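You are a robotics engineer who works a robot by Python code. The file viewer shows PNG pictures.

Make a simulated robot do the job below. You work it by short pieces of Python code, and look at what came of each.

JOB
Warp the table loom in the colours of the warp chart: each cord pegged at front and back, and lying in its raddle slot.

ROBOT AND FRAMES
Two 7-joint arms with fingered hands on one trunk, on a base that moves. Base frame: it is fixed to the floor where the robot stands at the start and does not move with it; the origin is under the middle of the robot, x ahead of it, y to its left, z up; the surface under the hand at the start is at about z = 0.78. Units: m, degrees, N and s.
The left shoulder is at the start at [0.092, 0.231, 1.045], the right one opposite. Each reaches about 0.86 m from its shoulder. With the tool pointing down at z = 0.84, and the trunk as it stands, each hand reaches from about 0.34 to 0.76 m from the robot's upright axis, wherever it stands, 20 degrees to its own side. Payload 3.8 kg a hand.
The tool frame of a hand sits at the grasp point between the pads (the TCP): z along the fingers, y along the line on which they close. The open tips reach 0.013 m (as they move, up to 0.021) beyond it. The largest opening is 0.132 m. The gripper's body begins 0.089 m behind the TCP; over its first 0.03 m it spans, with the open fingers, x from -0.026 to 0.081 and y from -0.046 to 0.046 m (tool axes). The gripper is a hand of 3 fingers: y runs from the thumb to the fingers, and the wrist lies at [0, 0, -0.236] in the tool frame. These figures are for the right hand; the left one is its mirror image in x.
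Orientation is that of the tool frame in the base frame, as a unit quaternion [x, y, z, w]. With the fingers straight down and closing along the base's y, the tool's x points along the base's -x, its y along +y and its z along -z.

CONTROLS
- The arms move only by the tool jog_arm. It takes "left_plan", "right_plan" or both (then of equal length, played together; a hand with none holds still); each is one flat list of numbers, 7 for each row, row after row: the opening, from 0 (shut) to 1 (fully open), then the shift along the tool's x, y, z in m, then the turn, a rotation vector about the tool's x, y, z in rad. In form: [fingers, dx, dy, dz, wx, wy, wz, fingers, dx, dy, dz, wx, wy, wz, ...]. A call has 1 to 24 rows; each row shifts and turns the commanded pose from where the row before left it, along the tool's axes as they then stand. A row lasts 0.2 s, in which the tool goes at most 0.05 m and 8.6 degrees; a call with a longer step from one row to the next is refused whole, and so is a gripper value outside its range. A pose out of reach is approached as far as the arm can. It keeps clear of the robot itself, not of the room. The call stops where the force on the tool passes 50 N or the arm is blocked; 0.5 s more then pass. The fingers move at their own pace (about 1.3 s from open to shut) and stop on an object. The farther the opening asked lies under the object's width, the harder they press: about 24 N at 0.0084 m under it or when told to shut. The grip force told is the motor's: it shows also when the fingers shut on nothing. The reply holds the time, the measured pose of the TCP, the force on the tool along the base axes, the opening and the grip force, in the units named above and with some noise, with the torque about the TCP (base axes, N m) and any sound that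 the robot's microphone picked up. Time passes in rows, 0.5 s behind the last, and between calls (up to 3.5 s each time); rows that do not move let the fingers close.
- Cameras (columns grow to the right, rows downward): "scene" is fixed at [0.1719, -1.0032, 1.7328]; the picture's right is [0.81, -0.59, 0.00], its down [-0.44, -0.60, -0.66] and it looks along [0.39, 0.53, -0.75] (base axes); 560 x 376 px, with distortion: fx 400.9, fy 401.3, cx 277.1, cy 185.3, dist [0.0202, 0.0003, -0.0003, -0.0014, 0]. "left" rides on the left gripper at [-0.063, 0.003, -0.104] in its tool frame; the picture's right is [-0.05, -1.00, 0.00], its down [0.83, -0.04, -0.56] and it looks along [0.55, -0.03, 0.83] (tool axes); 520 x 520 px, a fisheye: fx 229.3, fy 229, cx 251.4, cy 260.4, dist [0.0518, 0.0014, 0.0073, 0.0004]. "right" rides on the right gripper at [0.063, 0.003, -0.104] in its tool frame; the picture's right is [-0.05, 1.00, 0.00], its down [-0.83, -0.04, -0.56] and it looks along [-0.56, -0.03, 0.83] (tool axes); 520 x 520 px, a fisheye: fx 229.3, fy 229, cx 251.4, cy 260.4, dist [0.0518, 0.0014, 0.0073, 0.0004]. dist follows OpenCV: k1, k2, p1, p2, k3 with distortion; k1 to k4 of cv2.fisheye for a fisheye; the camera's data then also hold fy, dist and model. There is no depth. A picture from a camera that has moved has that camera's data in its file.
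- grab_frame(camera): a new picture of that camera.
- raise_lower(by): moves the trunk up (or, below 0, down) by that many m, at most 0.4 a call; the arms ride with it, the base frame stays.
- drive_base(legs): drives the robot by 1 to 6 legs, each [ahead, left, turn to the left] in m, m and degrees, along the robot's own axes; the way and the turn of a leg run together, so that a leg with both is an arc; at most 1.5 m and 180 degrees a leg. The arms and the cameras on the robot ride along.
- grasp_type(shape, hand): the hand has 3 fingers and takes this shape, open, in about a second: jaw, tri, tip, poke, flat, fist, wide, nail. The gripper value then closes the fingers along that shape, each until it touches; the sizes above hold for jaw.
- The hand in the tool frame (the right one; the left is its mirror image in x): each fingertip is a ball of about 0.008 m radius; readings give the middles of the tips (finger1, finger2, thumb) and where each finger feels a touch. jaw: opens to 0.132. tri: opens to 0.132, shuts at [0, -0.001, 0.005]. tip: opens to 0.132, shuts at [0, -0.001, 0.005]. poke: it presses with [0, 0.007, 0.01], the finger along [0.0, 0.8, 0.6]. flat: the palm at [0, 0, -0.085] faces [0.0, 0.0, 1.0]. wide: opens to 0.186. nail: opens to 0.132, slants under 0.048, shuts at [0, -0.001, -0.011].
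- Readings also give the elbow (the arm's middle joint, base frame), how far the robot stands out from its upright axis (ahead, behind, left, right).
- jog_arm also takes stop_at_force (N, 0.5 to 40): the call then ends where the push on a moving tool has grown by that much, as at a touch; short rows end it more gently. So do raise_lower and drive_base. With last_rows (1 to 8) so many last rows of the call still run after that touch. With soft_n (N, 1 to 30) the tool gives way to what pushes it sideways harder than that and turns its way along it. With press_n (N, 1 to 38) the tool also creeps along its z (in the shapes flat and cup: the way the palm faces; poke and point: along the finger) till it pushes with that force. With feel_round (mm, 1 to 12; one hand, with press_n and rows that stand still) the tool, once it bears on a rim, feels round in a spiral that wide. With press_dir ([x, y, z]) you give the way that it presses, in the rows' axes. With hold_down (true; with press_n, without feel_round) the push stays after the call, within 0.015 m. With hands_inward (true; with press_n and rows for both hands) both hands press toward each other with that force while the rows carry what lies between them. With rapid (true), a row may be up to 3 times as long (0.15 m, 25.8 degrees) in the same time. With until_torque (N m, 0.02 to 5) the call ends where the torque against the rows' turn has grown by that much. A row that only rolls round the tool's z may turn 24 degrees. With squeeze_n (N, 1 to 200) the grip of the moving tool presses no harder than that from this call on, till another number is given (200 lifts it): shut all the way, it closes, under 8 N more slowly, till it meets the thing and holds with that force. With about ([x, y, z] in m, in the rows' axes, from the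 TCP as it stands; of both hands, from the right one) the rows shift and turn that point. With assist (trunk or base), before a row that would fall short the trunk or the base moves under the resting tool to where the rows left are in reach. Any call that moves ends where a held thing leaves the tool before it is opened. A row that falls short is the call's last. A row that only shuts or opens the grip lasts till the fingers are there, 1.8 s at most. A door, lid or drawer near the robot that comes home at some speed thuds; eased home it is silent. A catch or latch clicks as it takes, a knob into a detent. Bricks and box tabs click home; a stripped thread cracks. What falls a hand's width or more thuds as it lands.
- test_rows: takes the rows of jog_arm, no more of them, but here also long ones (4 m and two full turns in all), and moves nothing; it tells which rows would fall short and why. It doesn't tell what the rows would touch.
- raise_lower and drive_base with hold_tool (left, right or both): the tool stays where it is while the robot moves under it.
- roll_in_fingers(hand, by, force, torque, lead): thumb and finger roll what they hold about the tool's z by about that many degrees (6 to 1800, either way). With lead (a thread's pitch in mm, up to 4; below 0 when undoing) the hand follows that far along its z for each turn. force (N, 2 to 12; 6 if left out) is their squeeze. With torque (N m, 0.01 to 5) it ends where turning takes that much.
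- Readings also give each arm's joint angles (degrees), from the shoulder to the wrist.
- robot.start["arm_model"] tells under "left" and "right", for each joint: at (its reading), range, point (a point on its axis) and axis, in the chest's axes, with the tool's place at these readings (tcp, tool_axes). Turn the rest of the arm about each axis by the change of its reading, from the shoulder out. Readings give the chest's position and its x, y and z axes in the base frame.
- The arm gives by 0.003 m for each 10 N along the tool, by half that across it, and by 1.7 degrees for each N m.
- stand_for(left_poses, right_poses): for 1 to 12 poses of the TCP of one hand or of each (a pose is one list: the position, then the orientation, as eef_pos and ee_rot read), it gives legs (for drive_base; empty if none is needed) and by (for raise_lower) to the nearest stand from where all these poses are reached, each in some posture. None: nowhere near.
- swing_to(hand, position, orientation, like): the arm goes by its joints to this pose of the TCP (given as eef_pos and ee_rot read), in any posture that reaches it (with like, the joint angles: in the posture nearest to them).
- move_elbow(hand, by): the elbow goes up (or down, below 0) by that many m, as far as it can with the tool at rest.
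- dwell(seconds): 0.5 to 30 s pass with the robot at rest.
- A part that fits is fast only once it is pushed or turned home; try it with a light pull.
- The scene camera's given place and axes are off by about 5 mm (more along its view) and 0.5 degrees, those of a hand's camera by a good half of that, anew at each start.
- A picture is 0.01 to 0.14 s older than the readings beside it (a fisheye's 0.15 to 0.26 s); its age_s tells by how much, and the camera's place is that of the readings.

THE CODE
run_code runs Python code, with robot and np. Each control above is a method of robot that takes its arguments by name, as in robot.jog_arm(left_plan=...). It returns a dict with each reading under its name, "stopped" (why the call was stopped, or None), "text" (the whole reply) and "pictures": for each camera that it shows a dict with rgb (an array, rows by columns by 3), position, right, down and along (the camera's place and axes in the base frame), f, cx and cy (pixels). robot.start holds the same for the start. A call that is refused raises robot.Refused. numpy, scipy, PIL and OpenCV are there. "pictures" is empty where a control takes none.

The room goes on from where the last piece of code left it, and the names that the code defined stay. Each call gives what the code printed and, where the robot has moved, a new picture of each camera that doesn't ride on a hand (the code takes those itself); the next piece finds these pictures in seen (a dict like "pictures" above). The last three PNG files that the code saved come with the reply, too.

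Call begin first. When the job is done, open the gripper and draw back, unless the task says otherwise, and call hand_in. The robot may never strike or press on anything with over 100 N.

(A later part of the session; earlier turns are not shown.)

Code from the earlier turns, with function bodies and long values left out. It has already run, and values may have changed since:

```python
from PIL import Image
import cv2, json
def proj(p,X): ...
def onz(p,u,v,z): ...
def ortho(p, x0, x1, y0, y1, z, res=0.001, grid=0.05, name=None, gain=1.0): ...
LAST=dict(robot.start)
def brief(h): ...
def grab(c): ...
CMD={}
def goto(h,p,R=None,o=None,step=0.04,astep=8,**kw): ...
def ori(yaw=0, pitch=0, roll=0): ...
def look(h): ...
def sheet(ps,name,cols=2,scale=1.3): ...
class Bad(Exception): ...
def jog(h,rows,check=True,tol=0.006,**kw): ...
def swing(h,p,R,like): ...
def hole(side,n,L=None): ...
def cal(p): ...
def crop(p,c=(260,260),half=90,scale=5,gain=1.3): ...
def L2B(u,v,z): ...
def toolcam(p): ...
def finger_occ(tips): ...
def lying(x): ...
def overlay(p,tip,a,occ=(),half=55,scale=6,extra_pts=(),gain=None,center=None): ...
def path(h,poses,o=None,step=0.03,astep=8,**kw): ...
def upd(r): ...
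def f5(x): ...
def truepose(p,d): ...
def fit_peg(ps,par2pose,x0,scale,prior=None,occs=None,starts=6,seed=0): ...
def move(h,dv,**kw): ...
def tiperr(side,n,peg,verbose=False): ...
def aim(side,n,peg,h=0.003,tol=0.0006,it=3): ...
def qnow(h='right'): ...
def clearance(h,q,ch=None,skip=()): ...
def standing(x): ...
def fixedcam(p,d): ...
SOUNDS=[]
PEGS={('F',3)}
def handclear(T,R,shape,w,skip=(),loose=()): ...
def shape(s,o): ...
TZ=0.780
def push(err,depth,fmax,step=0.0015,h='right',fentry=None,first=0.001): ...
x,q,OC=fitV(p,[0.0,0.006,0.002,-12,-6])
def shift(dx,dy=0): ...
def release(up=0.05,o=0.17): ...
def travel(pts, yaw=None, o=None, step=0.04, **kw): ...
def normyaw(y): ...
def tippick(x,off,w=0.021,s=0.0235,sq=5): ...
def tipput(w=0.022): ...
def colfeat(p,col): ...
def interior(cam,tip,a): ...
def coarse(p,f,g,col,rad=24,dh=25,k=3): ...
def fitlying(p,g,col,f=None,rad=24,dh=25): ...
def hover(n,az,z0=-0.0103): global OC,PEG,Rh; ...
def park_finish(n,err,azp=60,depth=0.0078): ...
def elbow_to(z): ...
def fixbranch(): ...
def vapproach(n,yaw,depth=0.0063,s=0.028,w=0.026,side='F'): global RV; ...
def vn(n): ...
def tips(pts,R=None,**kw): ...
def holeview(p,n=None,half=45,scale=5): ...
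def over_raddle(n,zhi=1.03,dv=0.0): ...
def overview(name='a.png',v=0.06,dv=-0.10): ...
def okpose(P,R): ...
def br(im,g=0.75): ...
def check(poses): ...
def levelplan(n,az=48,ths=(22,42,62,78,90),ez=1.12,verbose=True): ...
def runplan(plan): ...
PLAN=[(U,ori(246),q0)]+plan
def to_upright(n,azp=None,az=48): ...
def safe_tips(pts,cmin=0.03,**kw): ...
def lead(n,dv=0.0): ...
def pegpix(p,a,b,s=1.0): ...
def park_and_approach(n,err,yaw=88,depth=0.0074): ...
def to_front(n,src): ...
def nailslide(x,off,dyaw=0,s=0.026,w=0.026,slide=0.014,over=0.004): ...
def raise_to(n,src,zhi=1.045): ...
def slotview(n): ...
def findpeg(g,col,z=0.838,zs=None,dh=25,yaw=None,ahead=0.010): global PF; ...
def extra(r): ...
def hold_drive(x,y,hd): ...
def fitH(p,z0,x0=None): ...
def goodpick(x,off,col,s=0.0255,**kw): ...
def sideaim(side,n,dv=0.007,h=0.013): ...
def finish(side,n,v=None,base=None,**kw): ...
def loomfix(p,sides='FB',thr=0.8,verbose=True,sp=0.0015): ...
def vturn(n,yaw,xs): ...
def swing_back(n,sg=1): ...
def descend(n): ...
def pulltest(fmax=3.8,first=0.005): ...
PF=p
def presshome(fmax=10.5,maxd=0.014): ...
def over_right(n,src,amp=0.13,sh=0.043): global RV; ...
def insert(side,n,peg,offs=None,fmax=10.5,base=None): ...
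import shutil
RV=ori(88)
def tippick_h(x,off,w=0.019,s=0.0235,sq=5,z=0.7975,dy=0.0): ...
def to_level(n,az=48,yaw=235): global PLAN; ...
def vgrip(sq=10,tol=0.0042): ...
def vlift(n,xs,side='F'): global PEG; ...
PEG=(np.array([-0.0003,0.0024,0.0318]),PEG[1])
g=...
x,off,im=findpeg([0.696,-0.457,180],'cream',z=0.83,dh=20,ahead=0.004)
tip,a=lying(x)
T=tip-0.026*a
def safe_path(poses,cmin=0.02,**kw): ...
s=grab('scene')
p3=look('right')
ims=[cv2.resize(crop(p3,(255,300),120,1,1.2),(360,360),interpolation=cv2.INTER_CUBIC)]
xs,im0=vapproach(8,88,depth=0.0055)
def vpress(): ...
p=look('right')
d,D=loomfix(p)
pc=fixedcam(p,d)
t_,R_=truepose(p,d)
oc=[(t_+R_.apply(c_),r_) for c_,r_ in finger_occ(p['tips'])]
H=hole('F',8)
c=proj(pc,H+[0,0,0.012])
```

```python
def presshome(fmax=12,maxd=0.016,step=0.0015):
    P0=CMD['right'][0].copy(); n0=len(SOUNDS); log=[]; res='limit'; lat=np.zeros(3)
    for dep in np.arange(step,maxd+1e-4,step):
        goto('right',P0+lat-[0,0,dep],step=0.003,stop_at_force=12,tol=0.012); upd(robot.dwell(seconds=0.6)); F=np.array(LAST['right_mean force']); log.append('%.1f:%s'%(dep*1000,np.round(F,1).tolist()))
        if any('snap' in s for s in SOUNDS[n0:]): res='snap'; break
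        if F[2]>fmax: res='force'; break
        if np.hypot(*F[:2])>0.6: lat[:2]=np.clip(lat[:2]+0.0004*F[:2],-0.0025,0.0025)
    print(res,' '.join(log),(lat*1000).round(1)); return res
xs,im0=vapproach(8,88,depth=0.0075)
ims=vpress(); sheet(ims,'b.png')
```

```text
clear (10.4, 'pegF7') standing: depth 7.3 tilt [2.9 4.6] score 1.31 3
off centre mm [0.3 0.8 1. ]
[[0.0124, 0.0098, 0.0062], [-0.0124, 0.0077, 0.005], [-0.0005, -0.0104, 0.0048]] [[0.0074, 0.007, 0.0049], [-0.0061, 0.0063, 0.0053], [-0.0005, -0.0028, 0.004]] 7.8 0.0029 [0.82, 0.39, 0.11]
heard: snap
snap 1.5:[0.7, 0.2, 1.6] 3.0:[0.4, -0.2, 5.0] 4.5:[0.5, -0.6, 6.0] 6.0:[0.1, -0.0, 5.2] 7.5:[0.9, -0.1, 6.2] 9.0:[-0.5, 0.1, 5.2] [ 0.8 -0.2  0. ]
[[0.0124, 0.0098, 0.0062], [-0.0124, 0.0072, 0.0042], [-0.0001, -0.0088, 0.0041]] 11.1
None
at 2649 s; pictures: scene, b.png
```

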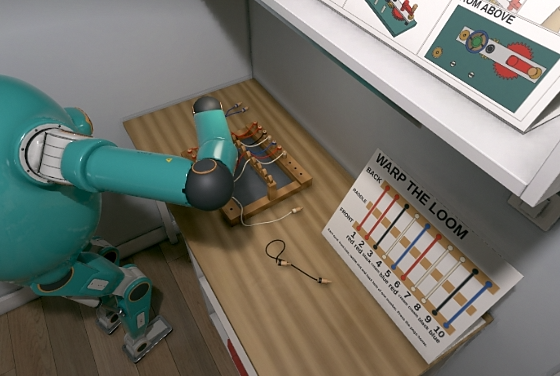

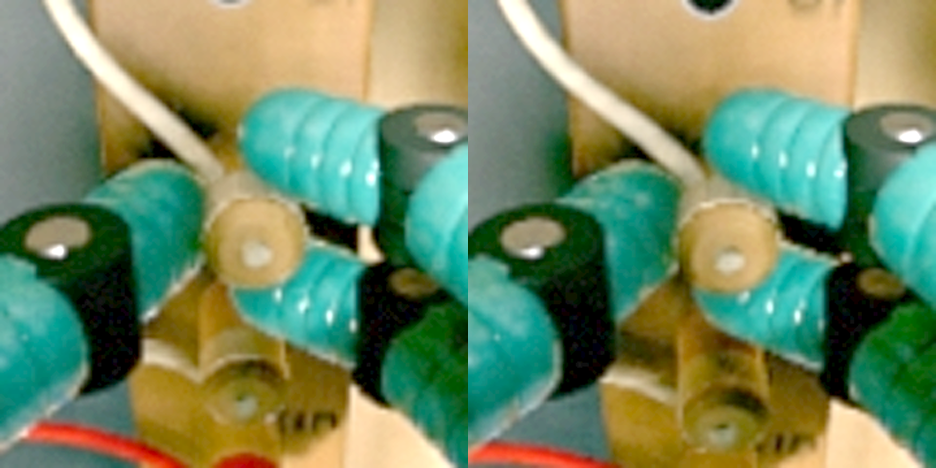

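```python
def insert(side,n,peg,offs=None,fmax=12,base=None):
    offs=offs or [(0,0)]+[(0.0019*np.cos(t),0.0019*np.sin(t)) for t in np.radians([0,120,240,60,180,300])]
    if base is None:
        err,p=aim(side,n,peg,h=0.0025,tol=0.0005); base=CMD['right'][0]-err
    else:
        goto('right',base+[0,0,0.012],step=0.005); goto('right',base+[0,0,0.003],step=0.004,stop_at_force=2.5); err,p=tiperr(side,n,peg)
    for ox,oy in offs:
        P0=base+[ox,oy,0]; goto('right',P0+[0,0,0.002],step=0.004); log=[]; ok=True
        for dep,lim in ((0.0007,1.9),(0.0017,2.2),(0.0027,2.6),(0.0037,3.1),(0.0049,3.6),(0.006,4.2)):
            goto('right',P0-[0,0,dep],step=0.003,stop_at_force=2.5); upd(robot.dwell(seconds=0.5)); F=LAST['right_mean force']; log.append('%.1f:%s'%(dep*1000,np.round(F,1).tolist()))
            if F[2]>lim: ok=False; break
        print('(%.1f %.1f)'%(ox*1000,oy*1000),' '.join(log))
        if ok: break
        goto('right',P0+[0,0,0.002],step=0.004)
        if dep>0.004: return 'doubt',p
    if not ok: return 'not entered',p
    return presshome(fmax=fmax,maxd=0.0135),p
s=grab('scene'); g=onz(s,297,210,TZ+0.0065); print(g)
travel([[0.52,-0.40,0.95],[0.62,-0.45,0.94]],5); shape('nail',0.18); elbow_to(1.19)
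x,off,im=findpeg([g[0]-0.003,g[1]+0.003,5],'cream',z=0.85,dh=25,ahead=0.004)
tip,a=lying(x); T=tip-0.026*a; T[2]=TZ-0.002; print([handclear(T,ori(x[2]+d),'nail',0.024) for d in (-10,0,10)],clearance('right',qnow(),skip=('tip',))); brief('right')
sheet([im,cv2.resize(br(PF['rgb']),(450,450))],'a.png')
```

```text
[ 0.6553 -0.443   0.7865]
peg [  0.6566  -0.4316 -10.7447] score 1.36 1.72
[(-4.7, 'rail'), (-4.5, 'rail'), (-3.8, 'rail')] (0.016, 'raddle/knuckle')
right p [ 0.6569 -0.4382  0.8498] z [-0.     0.002 -1.   ] y [-0.086  0.996  0.002] F [0.1, 0.2, 0.4] w 0.0239 g 0.0 q [51.3, 84.6, -41.2, 80.5, -90.9, 81.5, 107.8] elb [0.3775, -0.5262, 1.1308]
at 2659 s; pictures: scene, a.png
```

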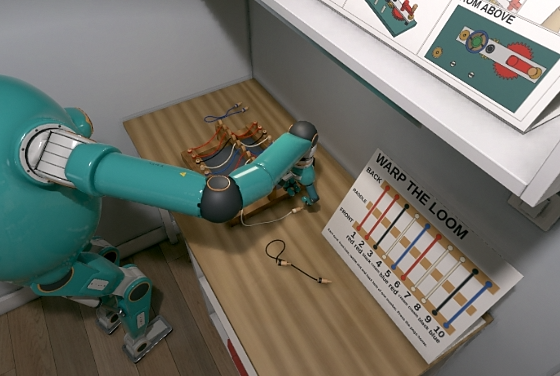

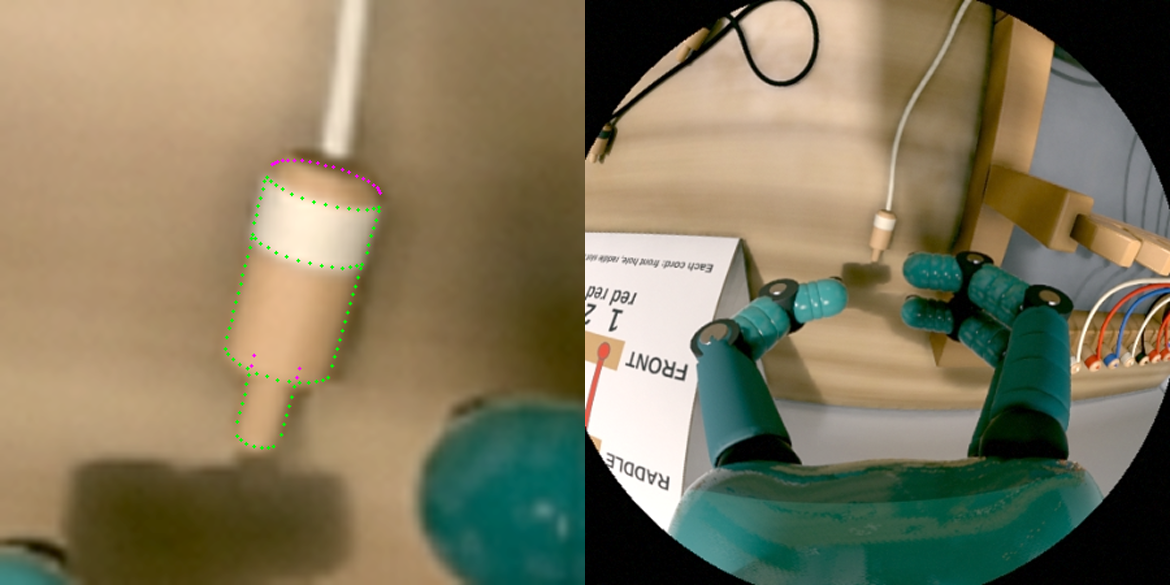

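```python
goto('right',[0.652,-0.455,0.86]); shape('tip',0.16)
x,off,im=findpeg(x,'cream',z=0.838,dh=12,ahead=0.0)
tip,a=lying(x); T=tip-0.0235*a; T[2]=TZ+0.013; c=handclear(T,ori(x[2]),'tip',0.020); print(c); assert c[0]>2
tippick(x,off,w=0.020)
P=CMD['right'][0]; path('right',[(np.array([0.645,-0.456,P[2]]),ori(-12))],step=0.01); tipput()
goto('right',[0.62,-0.462,0.87]); shape('nail',0.18)
x,off,im=findpeg([0.648,-0.457,-12],'cream',z=0.828,dh=15,ahead=0.002)
tip,a=lying(x); T=tip-0.026*a; T[2]=TZ-0.002; c=handclear(T,ori(x[2]),'nail',0.024); print(c); assert c[0]>3
ims0=goodpick(x,off,'cream')
travel([[0.58,-0.465,0.88],[0.50,-0.46,0.92],[0.45,-0.41,0.92],[0.45,-0.35,0.90]],235,step=0.03); brief('right')
to_level(10)
err,ims=hover(10,48); sheet(ims0+ims,'a.png',cols=2,scale=1.1); print(LAST['right_width'])
```

```text
peg [  0.6565  -0.4309 -11.0806] score 1.44 1.83
(7.3, 'rail')
touch at 0.7931
[[0.0124, 0.013, 0.0048], [-0.0122, 0.0113, 0.0047], [-0.0004, -0.0145, 0.0047]] [[0.0115, 0.007, 0.0069], [-0.0107, 0.0061, 0.0066], [-0.0005, -0.0078, 0.0076]] 4.9
peg [  0.6496  -0.4585 -13.1206] score 1.51 1.87
(18.4, 'rail')
touch at 0.7777 [[0.0114, 0.0171, -0.0022], None, None]
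[[0.0123, 0.0121, -0.0108], [-0.012, 0.0114, -0.0113], [0.0001, -0.0152, -0.0124]] [[0.01, 0.0072, -0.0091], [-0.0106, 0.0058, -0.0093], [-0.0001, -0.0082, -0.01]] 6.5
[[0.0123, 0.0121, -0.0108], [-0.012, 0.0114, -0.0113], [0.0001, -0.0152, -0.0124]] [[0.0097, 0.0062, -0.0114], [-0.0106, 0.0069, -0.0114], [0.0007, -0.0077, -0.0103]] 6.2 0.0099
in hand [  0.8  -0.4 -10.3] [-1.  -0.4] score 1.50
right p [ 0.4488 -0.3478  0.9006] z [ 0.    -0.004 -1.   ] y [ 0.818 -0.575  0.003] F [-0.4, 0.3, 0.1] w 0.0098 g 5.5 q [38.3, 118.1, -40.3, 136.5, -82.3, 59.8, -89.6] elb [0.2775, -0.5432, 1.2802]
Traceback (most recent call last):
  File "code250", line 11, in <module>
    to_level(10)
    ~~~~~~~~^^^^
  File "code228", line 4, in to_level
    if not(q0[0]>25 and q0[2]<-5 and q0[5]>0): raise Bad('branch %s'%q0)
                                               ^^^^^^^^^^^^^^^^^^^^^^^^^
Bad: branch [ 19.6  99.  -13.  128.7 -89.9  77.  -87. ]
at 2700 s; pictures: scene
```

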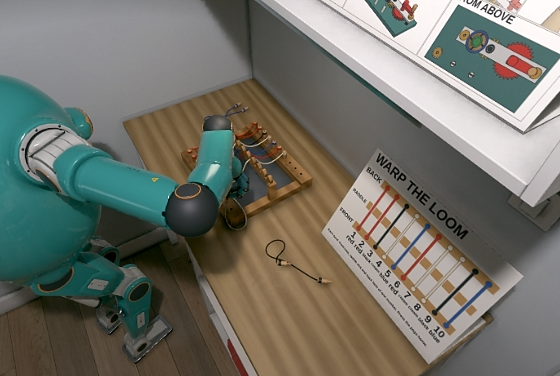

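```python
def to_level(n,az=48,yaw=235):
    global PLAN
    U=hole('F',n)+[0,0,0.062]; travel(U,yaw); elbow_to(1.19); q0=qnow()
    if not(q0[5]>0): raise Bad('branch %s'%q0)
    for ez in ((1.12,1.15,1.18,1.21) if n<9 else (1.17,1.20,1.15,1.23,1.13)):
        plan,ok=levelplan(n,az,ez=ez,verbose=False)
        if ok and max(q[1] for _,_,q in plan)<143: break
    else: levelplan(n,az,ez=1.18); raise Bad('plan')
    print('ez',ez,[q.round().tolist() for _,_,q in plan])
    PLAN=[(U,ori(yaw),q0)]+plan
    for P,R,q in plan:
        swing('right',P,R,q)
        if np.abs(qnow()-q)[3:].max()>25: raise Bad('posture')
    brief('right')
to_level(10)
err,ims=hover(10,48); sheet(ims0+ims,'a.png',cols=2,scale=1.1); print(LAST['right_width'])
```

```text
ez 1.17 [[28.0, 129.0, -46.0, 138.0, -90.0, 21.0, -85.0], [18.0, 132.0, -59.0, 137.0, -100.0, -18.0, -87.0], [8.0, 122.0, -62.0, 128.0, -109.0, -46.0, -91.0], [6.0, 111.0, -64.0, 121.0, -112.0, -61.0, -94.0], [9.0, 100.0, -68.0, 114.0, -114.0, -71.0, -97.0]]
right p [ 0.4848 -0.3348  0.8838] z [0.671 0.742 0.001] y [ 0.742 -0.671  0.001] F [-0.9, 0.5, 0.1] w 0.0095 g 6.0 q [6.3, 99.8, -65.0, 113.8, -114.4, -70.7, -96.4] elb [0.2703, -0.5762, 1.1683]
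in hand [  0.8  -0.9 -10.2] [ 0.2 -0.6] score 1.34
clear (1.0, 'fbeam')
tip-hole mm [-1.7  1.1  4.8] axis [-0.002 -0.001 -1.   ] ['F10']
tip-hole mm [1.1 1.9 1.6] axis [-0.    -0.001 -1.   ] ['F10']
tip-hole mm [-0.4 -0.5  4.5] axis [-0.001 -0.003 -1.   ] ['F10']
0.0095
at 2713 s; pictures: scene, a.png
```

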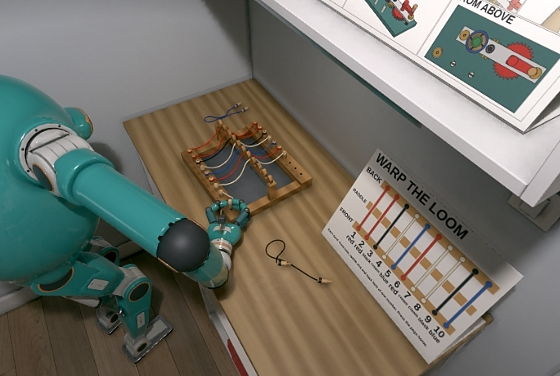

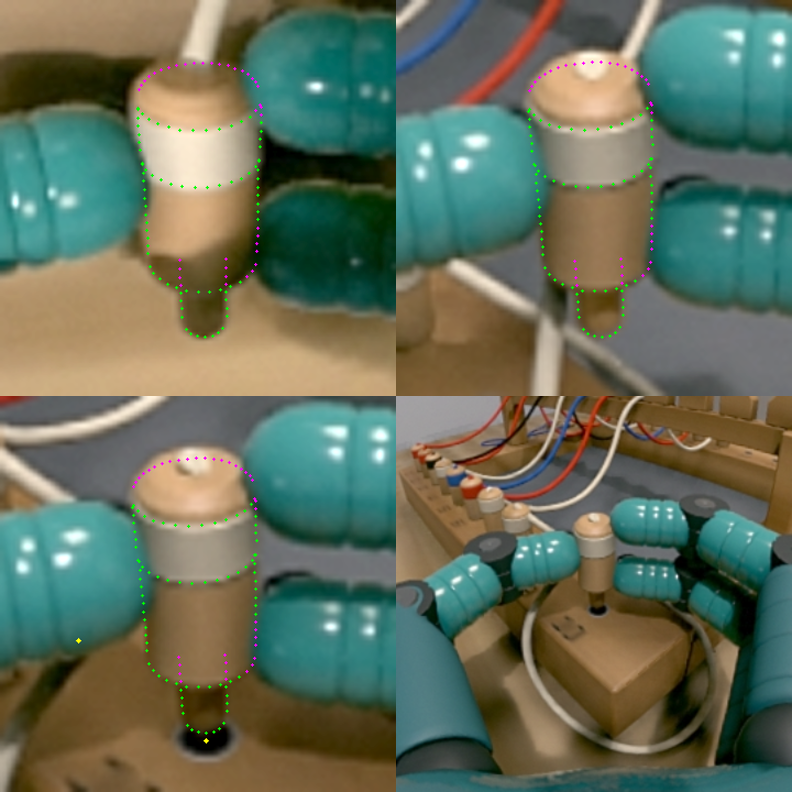

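```python
def park_finish(n,err,azp=60,depth=0.0078):
    move('right',[-0.6*err[0],-0.6*err[1],0])
    res,dc=push(err,depth,4.8,0.0013,fentry=3.1)
    p1=look('right'); ims=[overlay(toolcam(p1),*PEG,OC,half=45,scale=4)]
    if res not in('limit','force') or dc<0.0055:
        sheet(ims,'c.png',cols=1,scale=1.5); raise Bad('park: '+res)
    move('right',[0,0,0.0007]); jog('right',[[0.16,0,0,0,0,0,0]]*3)
    move('right',[0,0,0.04],step=0.012); p3=look('right'); ims.append(cv2.resize(crop(p3,(255,300),120,1,1.2),(360,360),interpolation=cv2.INTER_CUBIC))
    PEGS.add(('F',n)); to_upright(n,azp); return ims
xs=park_and_approach(10,err,yaw=70,depth=0.0072); brief('right')
```

```text
force | 1.0:[0.6, -0.4, -0.1] 2.3:[0.2, -0.4, 1.2] 3.6:[0.3, -0.4, 1.8] 4.9:[0.1, -0.3, 1.0] 6.2:[0.1, -0.6, 3.3] 7.2:[0.1, -0.9, 5.0]
right p [ 0.4849 -0.3338  0.8834] z [ 0.003 -0.001 -1.   ] y [ 0.817 -0.577  0.003] F [-0.6, 0.9, 0.4] w 0.0218 g 0.1 q [19.9, 99.1, -13.7, 128.6, -90.0, 76.8, -87.1] elb [0.3045, -0.5652, 1.1852]
fixing [ 19.9  99.1 -13.7 128.6 -90.   76.8 -87.1]
[ 56. 120. -45. 129. -71.  72. -99.] (0.085, 'shelf/fore')
right p [ 0.48   -0.3613  0.9695] z [-0.001 -0.003 -1.   ] y [ 0.818 -0.575  0.001] F [0.6, -0.2, 0.2] w 0.0218 g 0.1 q [52.7, 120.2, -42.3, 129.1, -70.2, 71.4, -98.9] elb [0.2604, -0.5467, 1.2906]
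clear (13.8, 'fbeam') standing: depth 5.9 tilt [0.2 0.7] score 1.43 1
no holes seen
off centre mm [ 1.2  1.5 -1.7]
right p [ 0.4895 -0.3365  0.8476] z [-0.002 -0.001 -1.   ] y [-0.94   0.341  0.001] F [0.6, 0.7, -0.1] w 0.0258 g 0.0 q [37.3, 100.8, -39.2, 127.6, -93.3, 68.6, 78.2] elb [0.3193, -0.5554, 1.195]
at 2749 s; pictures: scene, a.png
```

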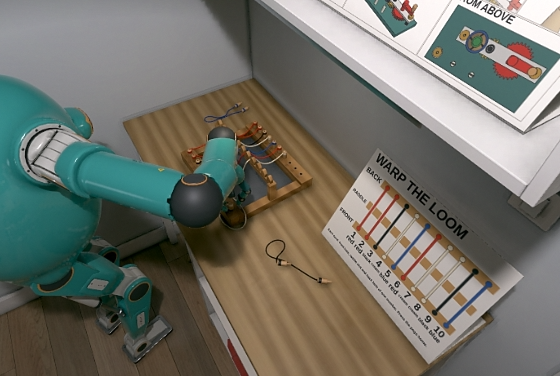

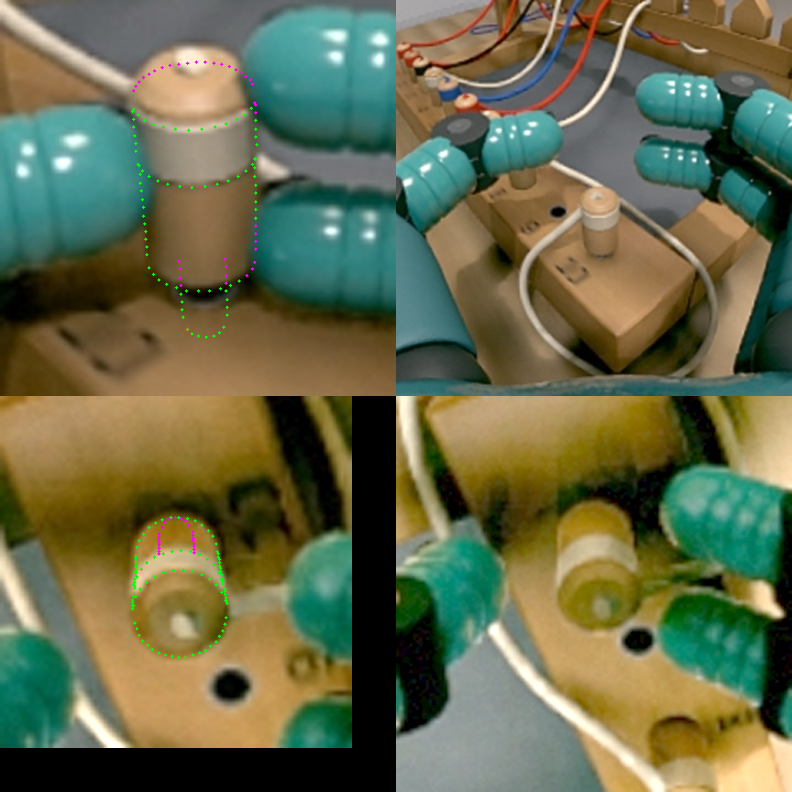

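```python
def over_right(n,src,amp=0.15,sh=0.043):
    global RV
    v=vn(n); RV=ori(88)
    safe_tips([L2B(-0.03,vn(src)-0.02,0.92),L2B(-0.03,v-amp,1.0),L2B(-0.005,v-amp-0.02,1.04)],step=0.02,cmin=0.025)
    p=cal(look('right')); c=proj(p,hole('F',n)+[0,-0.04,0.02]); im0=br(crop(p,np.clip(c,90,430),90,4,1.0)); print(LAST['right_mean force'],clearance('right',qnow()))
    safe_tips([L2B(0.04,v-amp-0.01,1.04),L2B(0.10,v-amp*0.8,1.032)],step=0.02,cmin=0.025)
    if sh: shift(sh)
    safe_tips([L2B(0.15,v-0.04,1.025),L2B(0.165,v,1.02),L2B(0.19,v,0.995),L2B(0.23,v,0.955)],step=0.014,cmin=0.025)
    sheet([im0,slotview(n)],'a.png',scale=1.0)
p2=vlift(10,xs); print(PEG)
over_right(8,10,sh=0)
```

```text
[[0.0128, 0.0079, 0.0045], [-0.0129, 0.0079, 0.0051], [0.0, -0.0112, 0.0038]] [[0.0062, 0.0041, 0.0053], [-0.0057, 0.0065, 0.0054], [0.0003, -0.0046, 0.004]] 10.0 0.0042 [-0.09, -0.3, 0.42]
no holes seen
tip by hole [-0.5  5.4 32.4] 0
[[0.0128, 0.0079, 0.0045], [-0.0129, 0.0079, 0.0051], [0.0, -0.0112, 0.0038]] [[0.0072, 0.0055, 0.0052], [-0.0065, 0.0062, 0.0055], [-0.001, -0.0032, 0.0038]] 10.3
(array([-0.0003,  0.003 ,  0.0324]), array([0., 0., 1.]))
[0.07, -0.22, -0.08] (0.031, 'shelf/fore')
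[[0.0112, 0.0075, 0.0045], [-0.0129, 0.0079, 0.0051], [0.0, -0.0112, 0.0038]] 10.3 [0.22, -0.22, -0.01] (0.106, 'bwall/knuckle')
at 2765 s; pictures: scene, a.png
```

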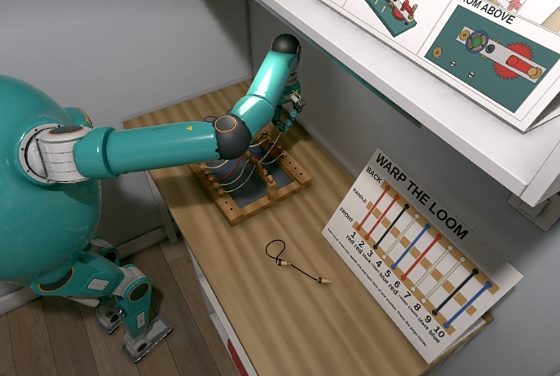

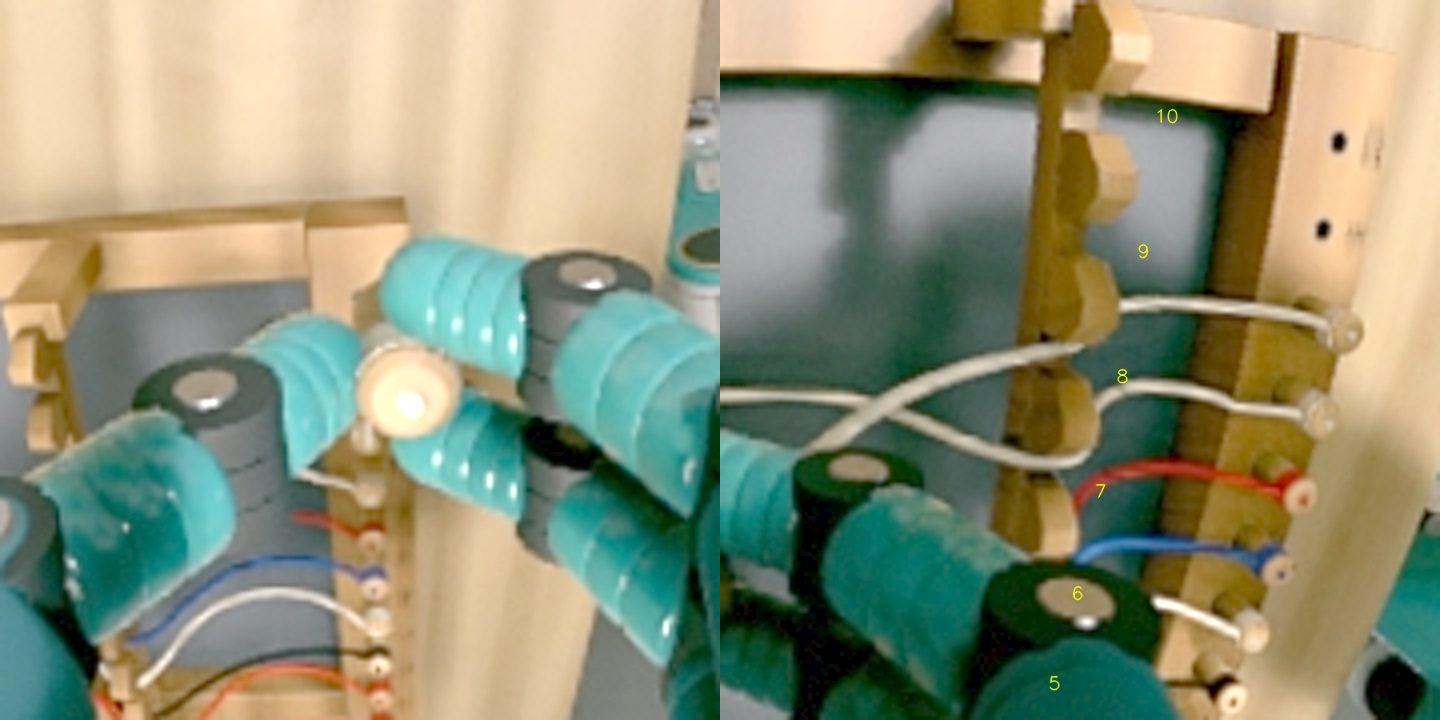

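```python
PEG=(np.array([-0.0001,0.0021,0.0322]),PEG[1])
base=descend(8); shutil.copy('a.png','b.png'); brief('right')
finish('B',8,v=-0.04,base=base,fmax=12)
```

```text
tip-hole mm [-2.9  6.3 13.5] axis [ 0.001 -0.001 -1.   ] ['B8', 'B9', 'B10']
tip-hole mm [-3.   6.4 13.7] axis [ 0.001 -0.001 -1.   ] ['B8', 'B9', 'B10']
[[0.0112, 0.0075, 0.0045], [-0.0129, 0.0079, 0.0051], [0.0, -0.0112, 0.0038]] [[0.0054, 0.0049, 0.0046], [-0.0066, 0.0058, 0.0056], [-0.0002, -0.0045, 0.0038]] 10.0 [0.14, 0.09, 0.22]
right p [ 0.739  -0.2801  0.8663] z [ 0.001 -0.001 -1.   ] y [-0.999  0.037 -0.001] F [0.3, 0.2, -0.7] w 0.0039 g 10.0 q [79.1, 63.2, -59.5, 63.6, -95.1, 86.8, 33.7] elb [0.472, -0.4116, 1.1192]
tip-hole mm [ 0.1 -0.9  3.1] axis [ 0.001 -0.001 -1.   ] ['B9', 'B10']
(0.0 0.0) 0.7:[0.2, 0.2, 0.4] 1.7:[-0.3, -0.3, 0.4] 2.7:[-0.1, -0.1, 1.3] 3.7:[-0.4, -0.0, 1.5] 4.9:[-0.9, -0.5, 2.3] 6.0:[-0.5, -0.4, 2.0]
heard: snap
snap 1.5:[-0.2, -0.6, 3.3] 3.0:[-0.3, -0.2, 4.3] 4.5:[-0.5, -0.1, 5.3] 6.0:[-0.7, -0.8, 6.4] 7.5:[-0.0, -0.3, 5.1] 9.0:[0.7, 0.4, 5.5] [-0.4 -0.5  0. ]
snap [[0.0112, 0.0075, 0.0045], [-0.0114, 0.008, 0.0041], [-0.0004, -0.0113, 0.0031]] 10.0 ['heard: snap', 'heard: snap', 'heard: snap']
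at 2793 s; pictures: scene, b.png, a.png
```

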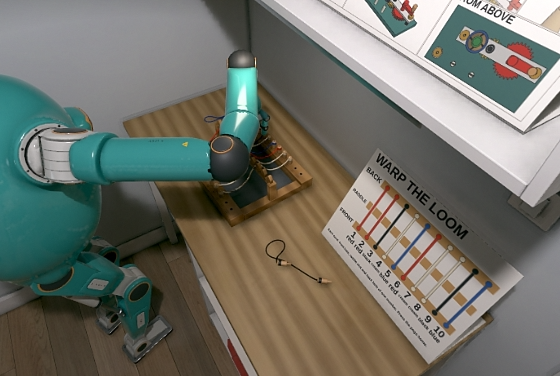

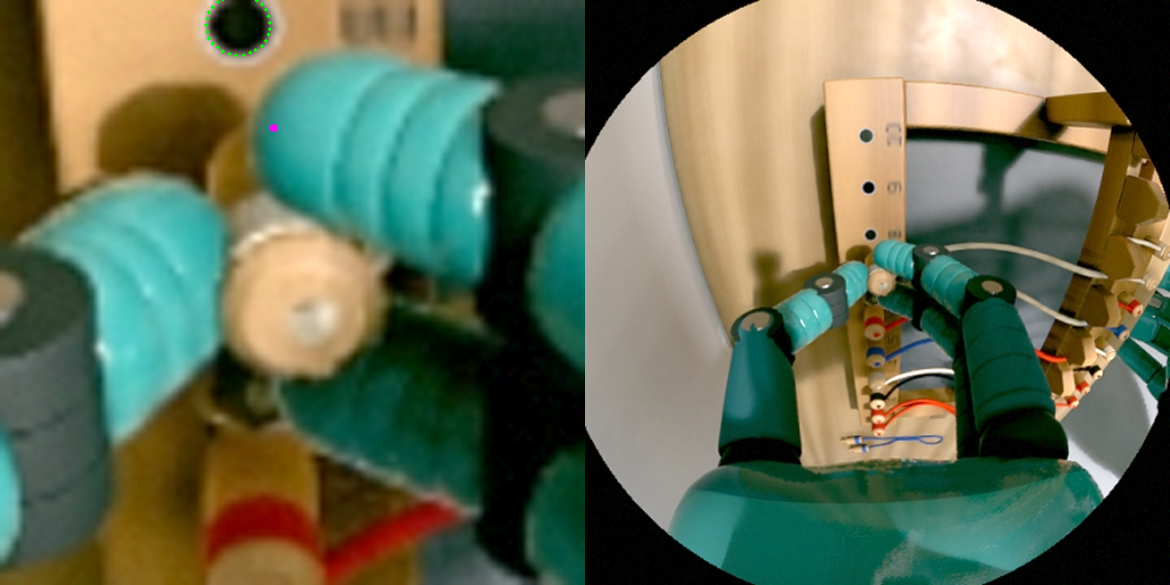

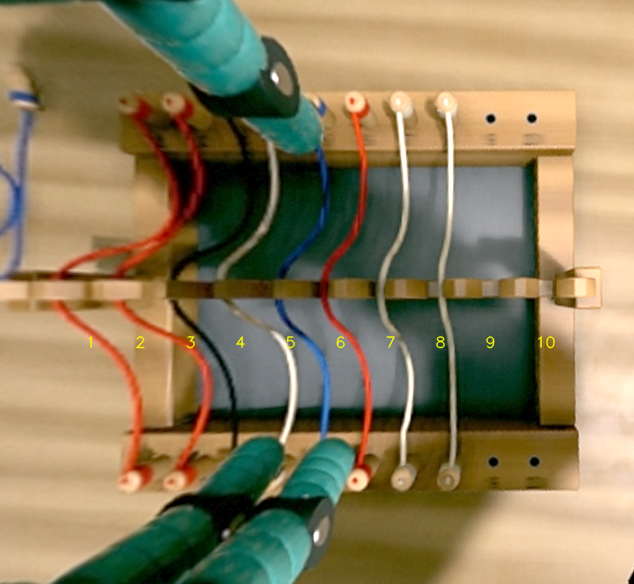

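```python
travel([[0.58,-0.40,0.97],[0.545,-0.59,0.89]],-10,o=0.9)
p=cal(look('right')); brief('right'); print(clearance('right',qnow(),skip=('tip',)))
Image.fromarray(br(ortho(p,0.43,0.65,-0.72,-0.44,TZ+0.005,res=0.0004))).save('a.png')
```

```text
right p [ 0.5418 -0.5907  0.891 ] z [ 0.002 -0.    -1.   ] y [0.175 0.985 0.   ] F [0.4, 0.3, -0.2] w 0.1187 g 0.1 q [48.3, 115.4, -67.2, 87.9, -61.3, 60.2, 97.7] elb [0.279, -0.5531, 1.2606]
(0.13, 'shelf/upper')
at 2796 s; pictures: scene, a.png
```

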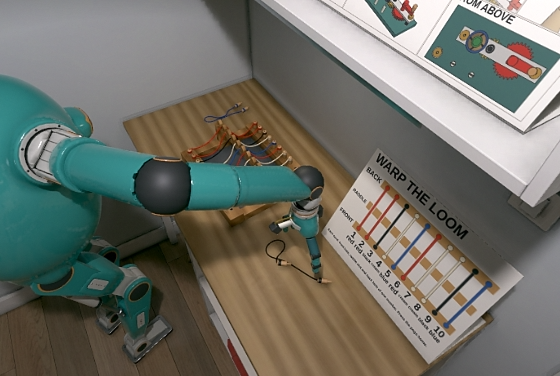

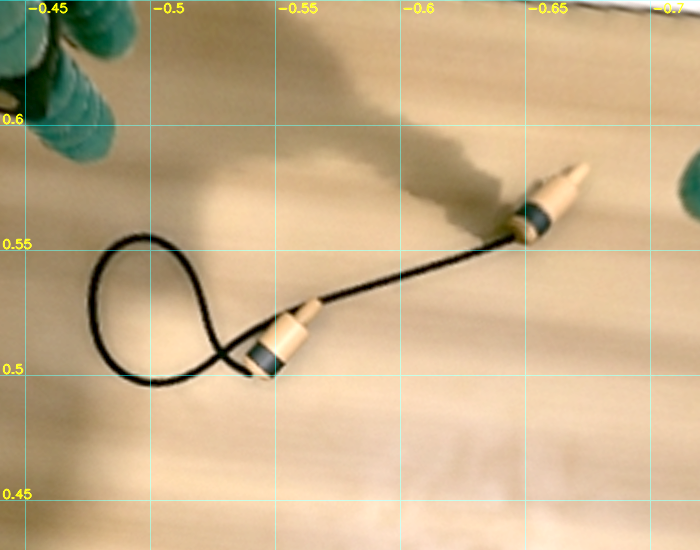

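```python
shape('nail',0.18)
x,off,im=findpeg([0.569,-0.661,-45],'black',z=0.825,dh=12,yaw=-45,ahead=0.005); brief('right'); print(clearance('right',qnow(),skip=('tip',)))
ims0=goodpick(x,off,'black')
travel([[0.58,-0.60,0.85],[0.56,-0.51,0.89],[0.47,-0.43,0.92],[0.45,-0.33,0.90]],235,step=0.03); brief('right')
to_level(9)
err,ims=hover(9,48); sheet(ims0+ims,'a.png',cols=2,scale=1.1); print(LAST['right_width'])
```

```text
peg [  0.5682  -0.6587 -44.7166] score 1.53 1.52
right p [ 0.5704 -0.6639  0.8258] z [ 0.003  0.001 -1.   ] y [0.706 0.708 0.003] F [-0.4, -0.6, 0.2] w 0.0242 g 0.1 q [49.7, 100.9, -74.0, 61.4, -56.4, 61.0, 116.1] elb [0.3238, -0.5509, 1.1903]
(0.06, 'chart/knuckle')
touch at 0.7772 [None, None, [0.0007, -0.0205, -0.0031]]
[[0.0121, 0.0131, -0.0111], [-0.0119, 0.0115, -0.012], [-0.0001, -0.0145, -0.0116]] [[0.0097, 0.0078, -0.0101], [-0.0111, 0.0066, -0.0086], [0.0001, -0.0086, -0.0105]] 6.4
[[0.0121, 0.0131, -0.0111], [-0.0119, 0.0115, -0.012], [-0.0001, -0.0145, -0.0116]] [[0.0093, 0.0075, -0.0093], [-0.0115, 0.0046, -0.0103], [0.0006, -0.0082, -0.0106]] 6.5 0.0104
in hand [  0.5  -0.6 -10.3] [-3.1  0.4] score 1.56
right p [ 0.449  -0.3288  0.8994] z [-0.005 -0.003 -1.   ] y [ 0.819 -0.573 -0.003] F [1.0, -0.9, 0.0] w 0.01 g 4.5 q [57.8, 112.5, -56.1, 138.2, -85.7, 66.0, -84.5] elb [0.2907, -0.5486, 1.2547]
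ez 1.17 [[50.0, 120.0, -61.0, 139.0, -92.0, 33.0, -85.0], [47.0, 126.0, -77.0, 140.0, -98.0, -3.0, -91.0], [43.0, 119.0, -91.0, 134.0, -104.0, -35.0, -97.0], [44.0, 109.0, -101.0, 127.0, -107.0, -57.0, -102.0], [46.0, 99.0, -108.0, 118.0, -109.0, -74.0, -104.0]]
right p [ 0.4864 -0.3054  0.8835] z [0.669 0.743 0.001] y [ 0.743 -0.669 -0.001] F [0.6, 0.5, -0.2] w 0.0103 g 3.9 q [41.9, 99.3, -103.4, 118.4, -109.4, -73.3, -103.7] elb [0.3068, -0.5659, 1.169]
in hand [  0.2  -0.7 -10.2] [-4.3 -0.2] score 1.62
clear (3.4, 'fbeam')
tip-hole mm [-2.7  2.   4.8] axis [ 0.003 -0.003 -1.   ] ['F9', 'F10']
tip-hole mm [-0.   0.5  2.9] axis [ 0.002 -0.001 -1.   ] ['F9', 'F10']
0.0103
at 2834 s; pictures: scene, a.png
```

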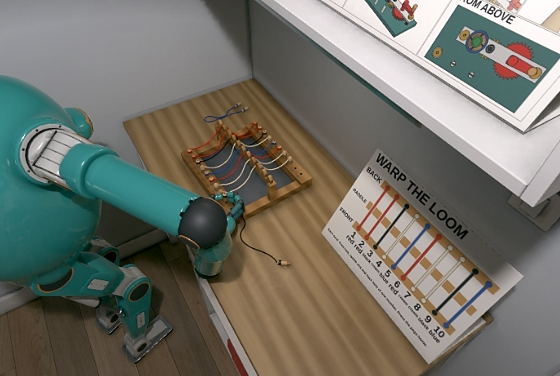

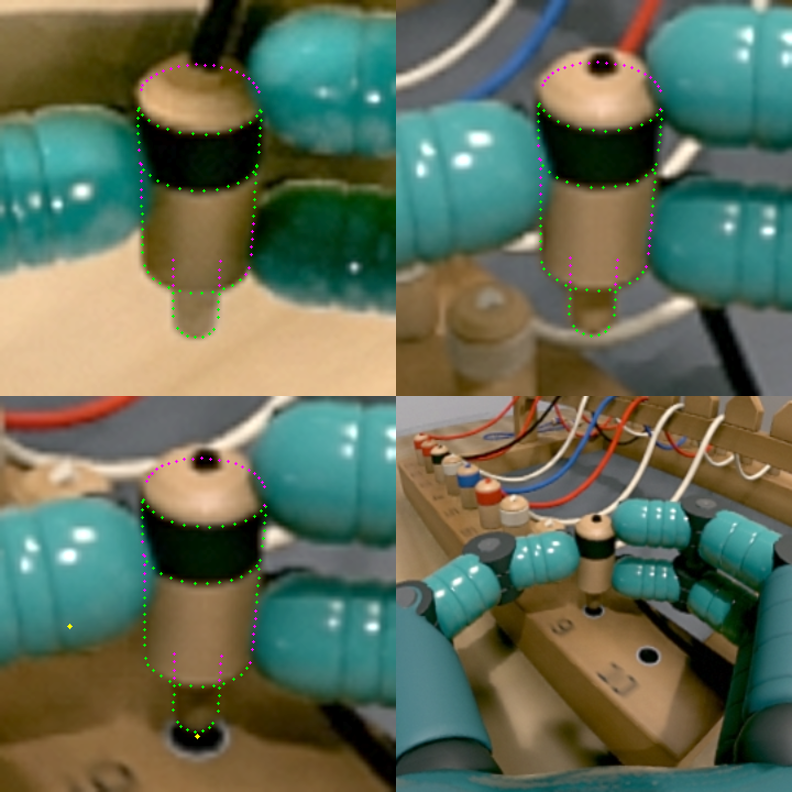

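```python
xs=park_and_approach(9,err,yaw=88,depth=0.0074); brief('right')
```

```text
force | 1.0:[-0.4, 0.1, 0.3] 2.3:[-0.2, -0.3, 0.8] 3.6:[0.4, -0.1, 2.2] 4.9:[-0.1, -0.6, 2.5] 6.2:[-0.2, -0.1, 1.8] 7.4:[-0.4, -0.3, 4.9]
right p [ 0.4865 -0.3049  0.8829] z [-0.003 -0.004 -1.   ] y [ 0.818 -0.575 -0.   ] F [0.0, 0.3, 0.5] w 0.0213 g 0.0 q [50.8, 99.6, -45.2, 130.8, -89.8, 74.5, -81.4] elb [0.3343, -0.5487, 1.2027]
clear (10.4, 'pegF8') standing: depth 6.0 tilt [-6.3  0.4] score 1.34 2
off centre mm [ 0.2 -0.9 -0.3]
right p [ 0.4922 -0.305   0.8479] z [-0.    -0.003 -1.   ] y [-0.999  0.034 -0.   ] F [0.6, -1.1, -0.7] w 0.0277 g 0.1 q [45.4, 94.9, -44.2, 128.1, -95.8, 73.7, 65.5] elb [0.3419, -0.548, 1.1701]
at 2865 s; pictures: scene, a.png
```

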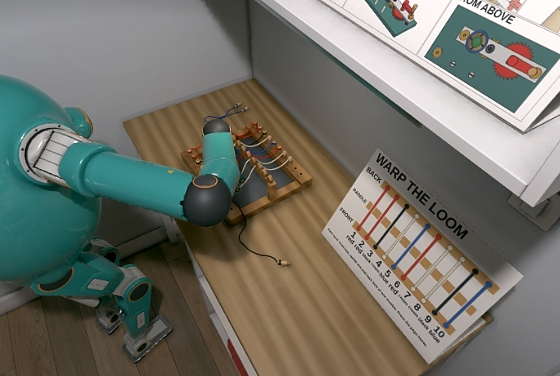

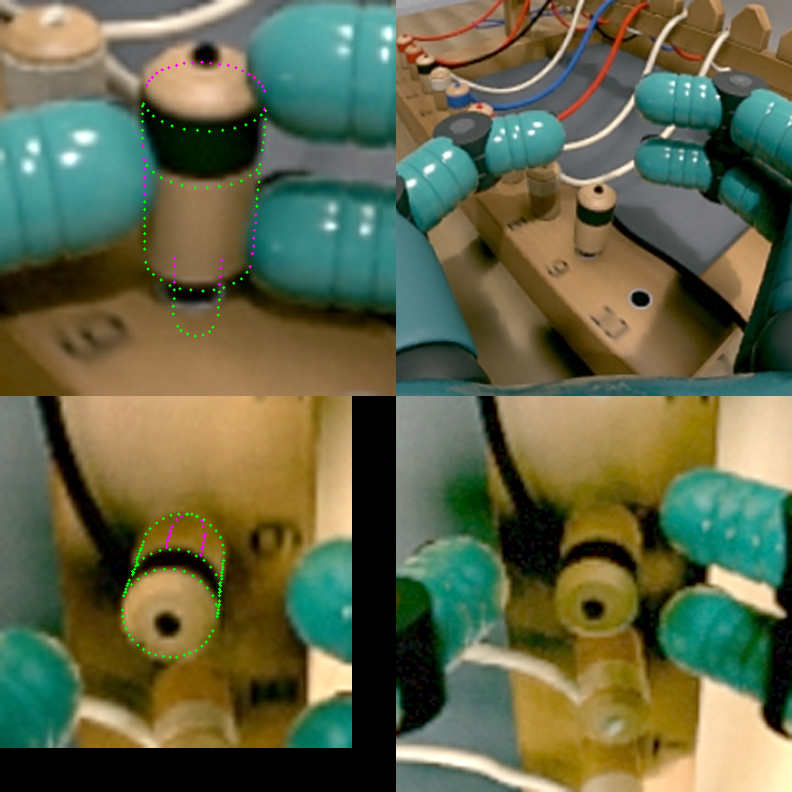

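```python
ims=vpress(); sheet(ims,'b.png')
travel([[0.50,-0.42,0.93],[0.52,-0.55,0.88]],-35); shape('nail',0.18)
x,off,im=findpeg([0.514,-0.553,-43],'black',z=0.825,dh=25,yaw=-42,ahead=0.006); brief('right')
sheet([im,cv2.resize(br(PF['rgb']),(450,450))],'a.png')
```

```text
[[0.0124, 0.0087, 0.0046], [-0.0114, 0.0092, 0.0055], [-0.0005, -0.0105, 0.0031]] [[0.0072, 0.0079, 0.0048], [-0.0054, 0.0068, 0.0051], [0.0005, -0.0034, 0.0031]] 11.0 0.0043 [-0.45, -0.16, 0.23]
heard: snap
snap 1.5:[0.0, -0.1, 2.2] 3.0:[-0.2, 0.2, 3.5] 4.5:[-0.2, -0.2, 4.4] 6.0:[-0.2, -0.3, 6.2] 7.5:[-0.7, -0.4, 5.3] 9.0:[-0.5, -0.7, 5.2] [-0.3 -0.1  0. ]
[[0.0115, 0.0094, 0.0037], [-0.0114, 0.0092, 0.0055], [-0.0004, -0.0094, 0.0032]] 11.0
None
peg [  0.5161  -0.5527 -40.9145] score 1.57 1.33
right p [ 0.5181 -0.557   0.8261] z [-0.001  0.003 -1.   ] y [0.668 0.744 0.001] F [-0.2, -0.3, -0.1] w 0.0233 g 0.1 q [31.4, 113.8, -58.0, 96.9, -65.1, 48.2, 137.8] elb [0.2844, -0.5525, 1.25]
at 2889 s; pictures: scene, b.png, a.png
```

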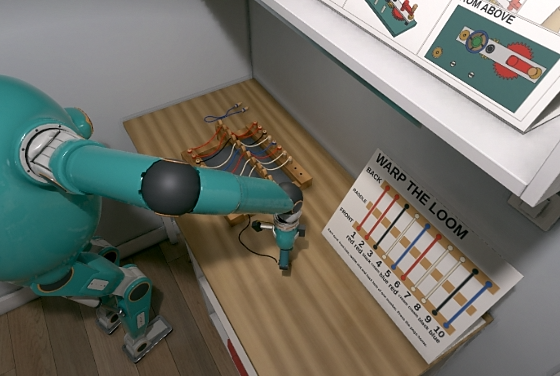

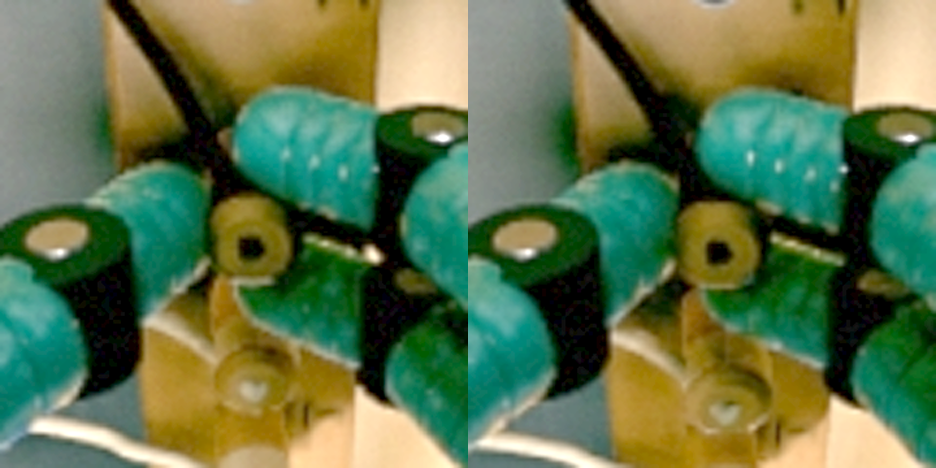

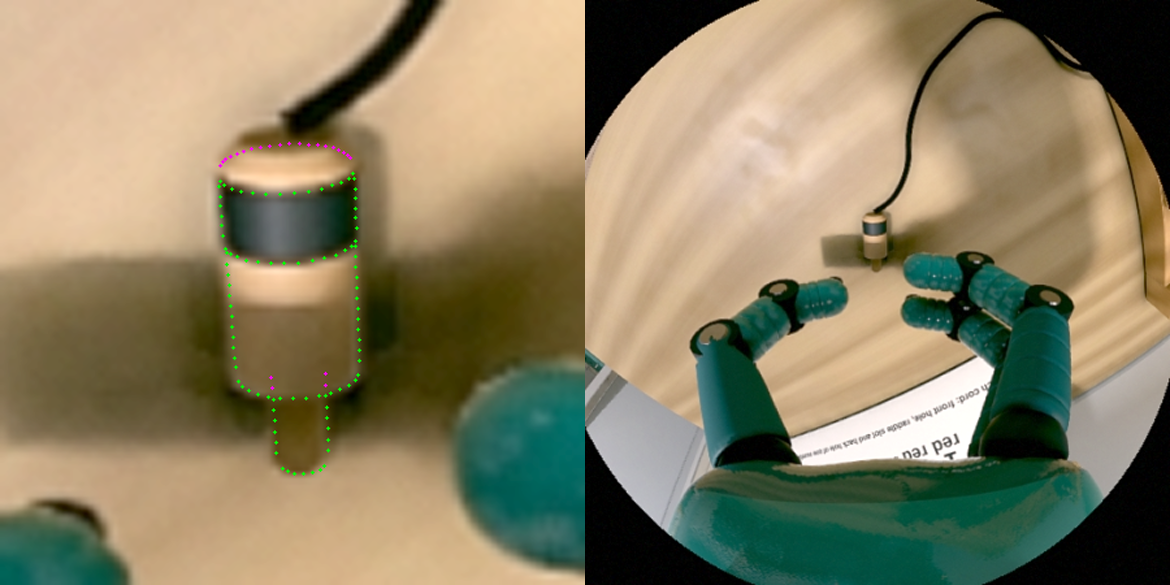

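```python
ims0=goodpick(x,off,'black')
travel([[0.49,-0.52,0.87],[0.45,-0.44,0.91],[0.45,-0.36,0.90]],235,step=0.03); brief('right')
to_level(10)
err,ims=hover(10,48); sheet(ims0+ims,'a.png',cols=2,scale=1.1); print(LAST['right_width'])
```

```text
touch at 0.7769 None
[[0.0122, 0.0121, -0.01], [-0.0118, 0.0121, -0.0113], [-0.0002, -0.0149, -0.0121]] [[0.011, 0.0067, -0.0092], [-0.0124, 0.0069, -0.0092], [-0.0003, -0.0097, -0.0099]] 6.0
[[0.0122, 0.0121, -0.01], [-0.0118, 0.0121, -0.0113], [-0.0002, -0.0149, -0.0121]] [[0.0111, 0.0058, -0.0115], [-0.0125, 0.0057, -0.0105], [0.0006, -0.0086, -0.0121]] 6.3 0.0107
in hand [  1.8  -1.2 -10.2] [ 0.7 -0.1] score 1.58
right p [ 0.4502 -0.3612  0.8995] z [-0.004 -0.005 -1.   ] y [ 0.822 -0.57  -0.001] F [0.7, 0.7, 0.1] w 0.0107 g 6.6 q [49.1, 118.6, -52.3, 136.0, -82.5, 60.2, -92.7] elb [0.2697, -0.5468, 1.2821]
ez 1.17 [[28.0, 130.0, -46.0, 138.0, -89.0, 21.0, -86.0], [18.0, 132.0, -58.0, 137.0, -100.0, -19.0, -87.0], [7.0, 123.0, -61.0, 128.0, -109.0, -46.0, -91.0], [5.0, 111.0, -63.0, 121.0, -111.0, -62.0, -94.0], [7.0, 101.0, -66.0, 114.0, -114.0, -71.0, -96.0]]
right p [ 0.4847 -0.3346  0.882 ] z [ 0.672  0.741 -0.001] y [ 0.741 -0.672 -0.002] F [0.1, 0.4, 0.2] w 0.0101 g 5.9 q [8.4, 100.3, -67.5, 114.0, -114.1, -71.2, -96.5] elb [0.2758, -0.5779, 1.1703]
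in hand [  2.   -0.7 -10.3] [-0.4 -0.6] score 1.65
clear (0.2, 'fbeam')
tip-hole mm [-2.4  2.7  3.6] axis [-0.003 -0.    -1.   ] ['F10']
tip-hole mm [0.3 1.1 3.1] axis [-0.002  0.    -1.   ] ['F10']
no holes seen
tip-hole mm [ 4.  -2.7  2.4] axis [-0.002  0.    -1.   ] []
0.0101
at 2919 s; pictures: scene, a.png
```

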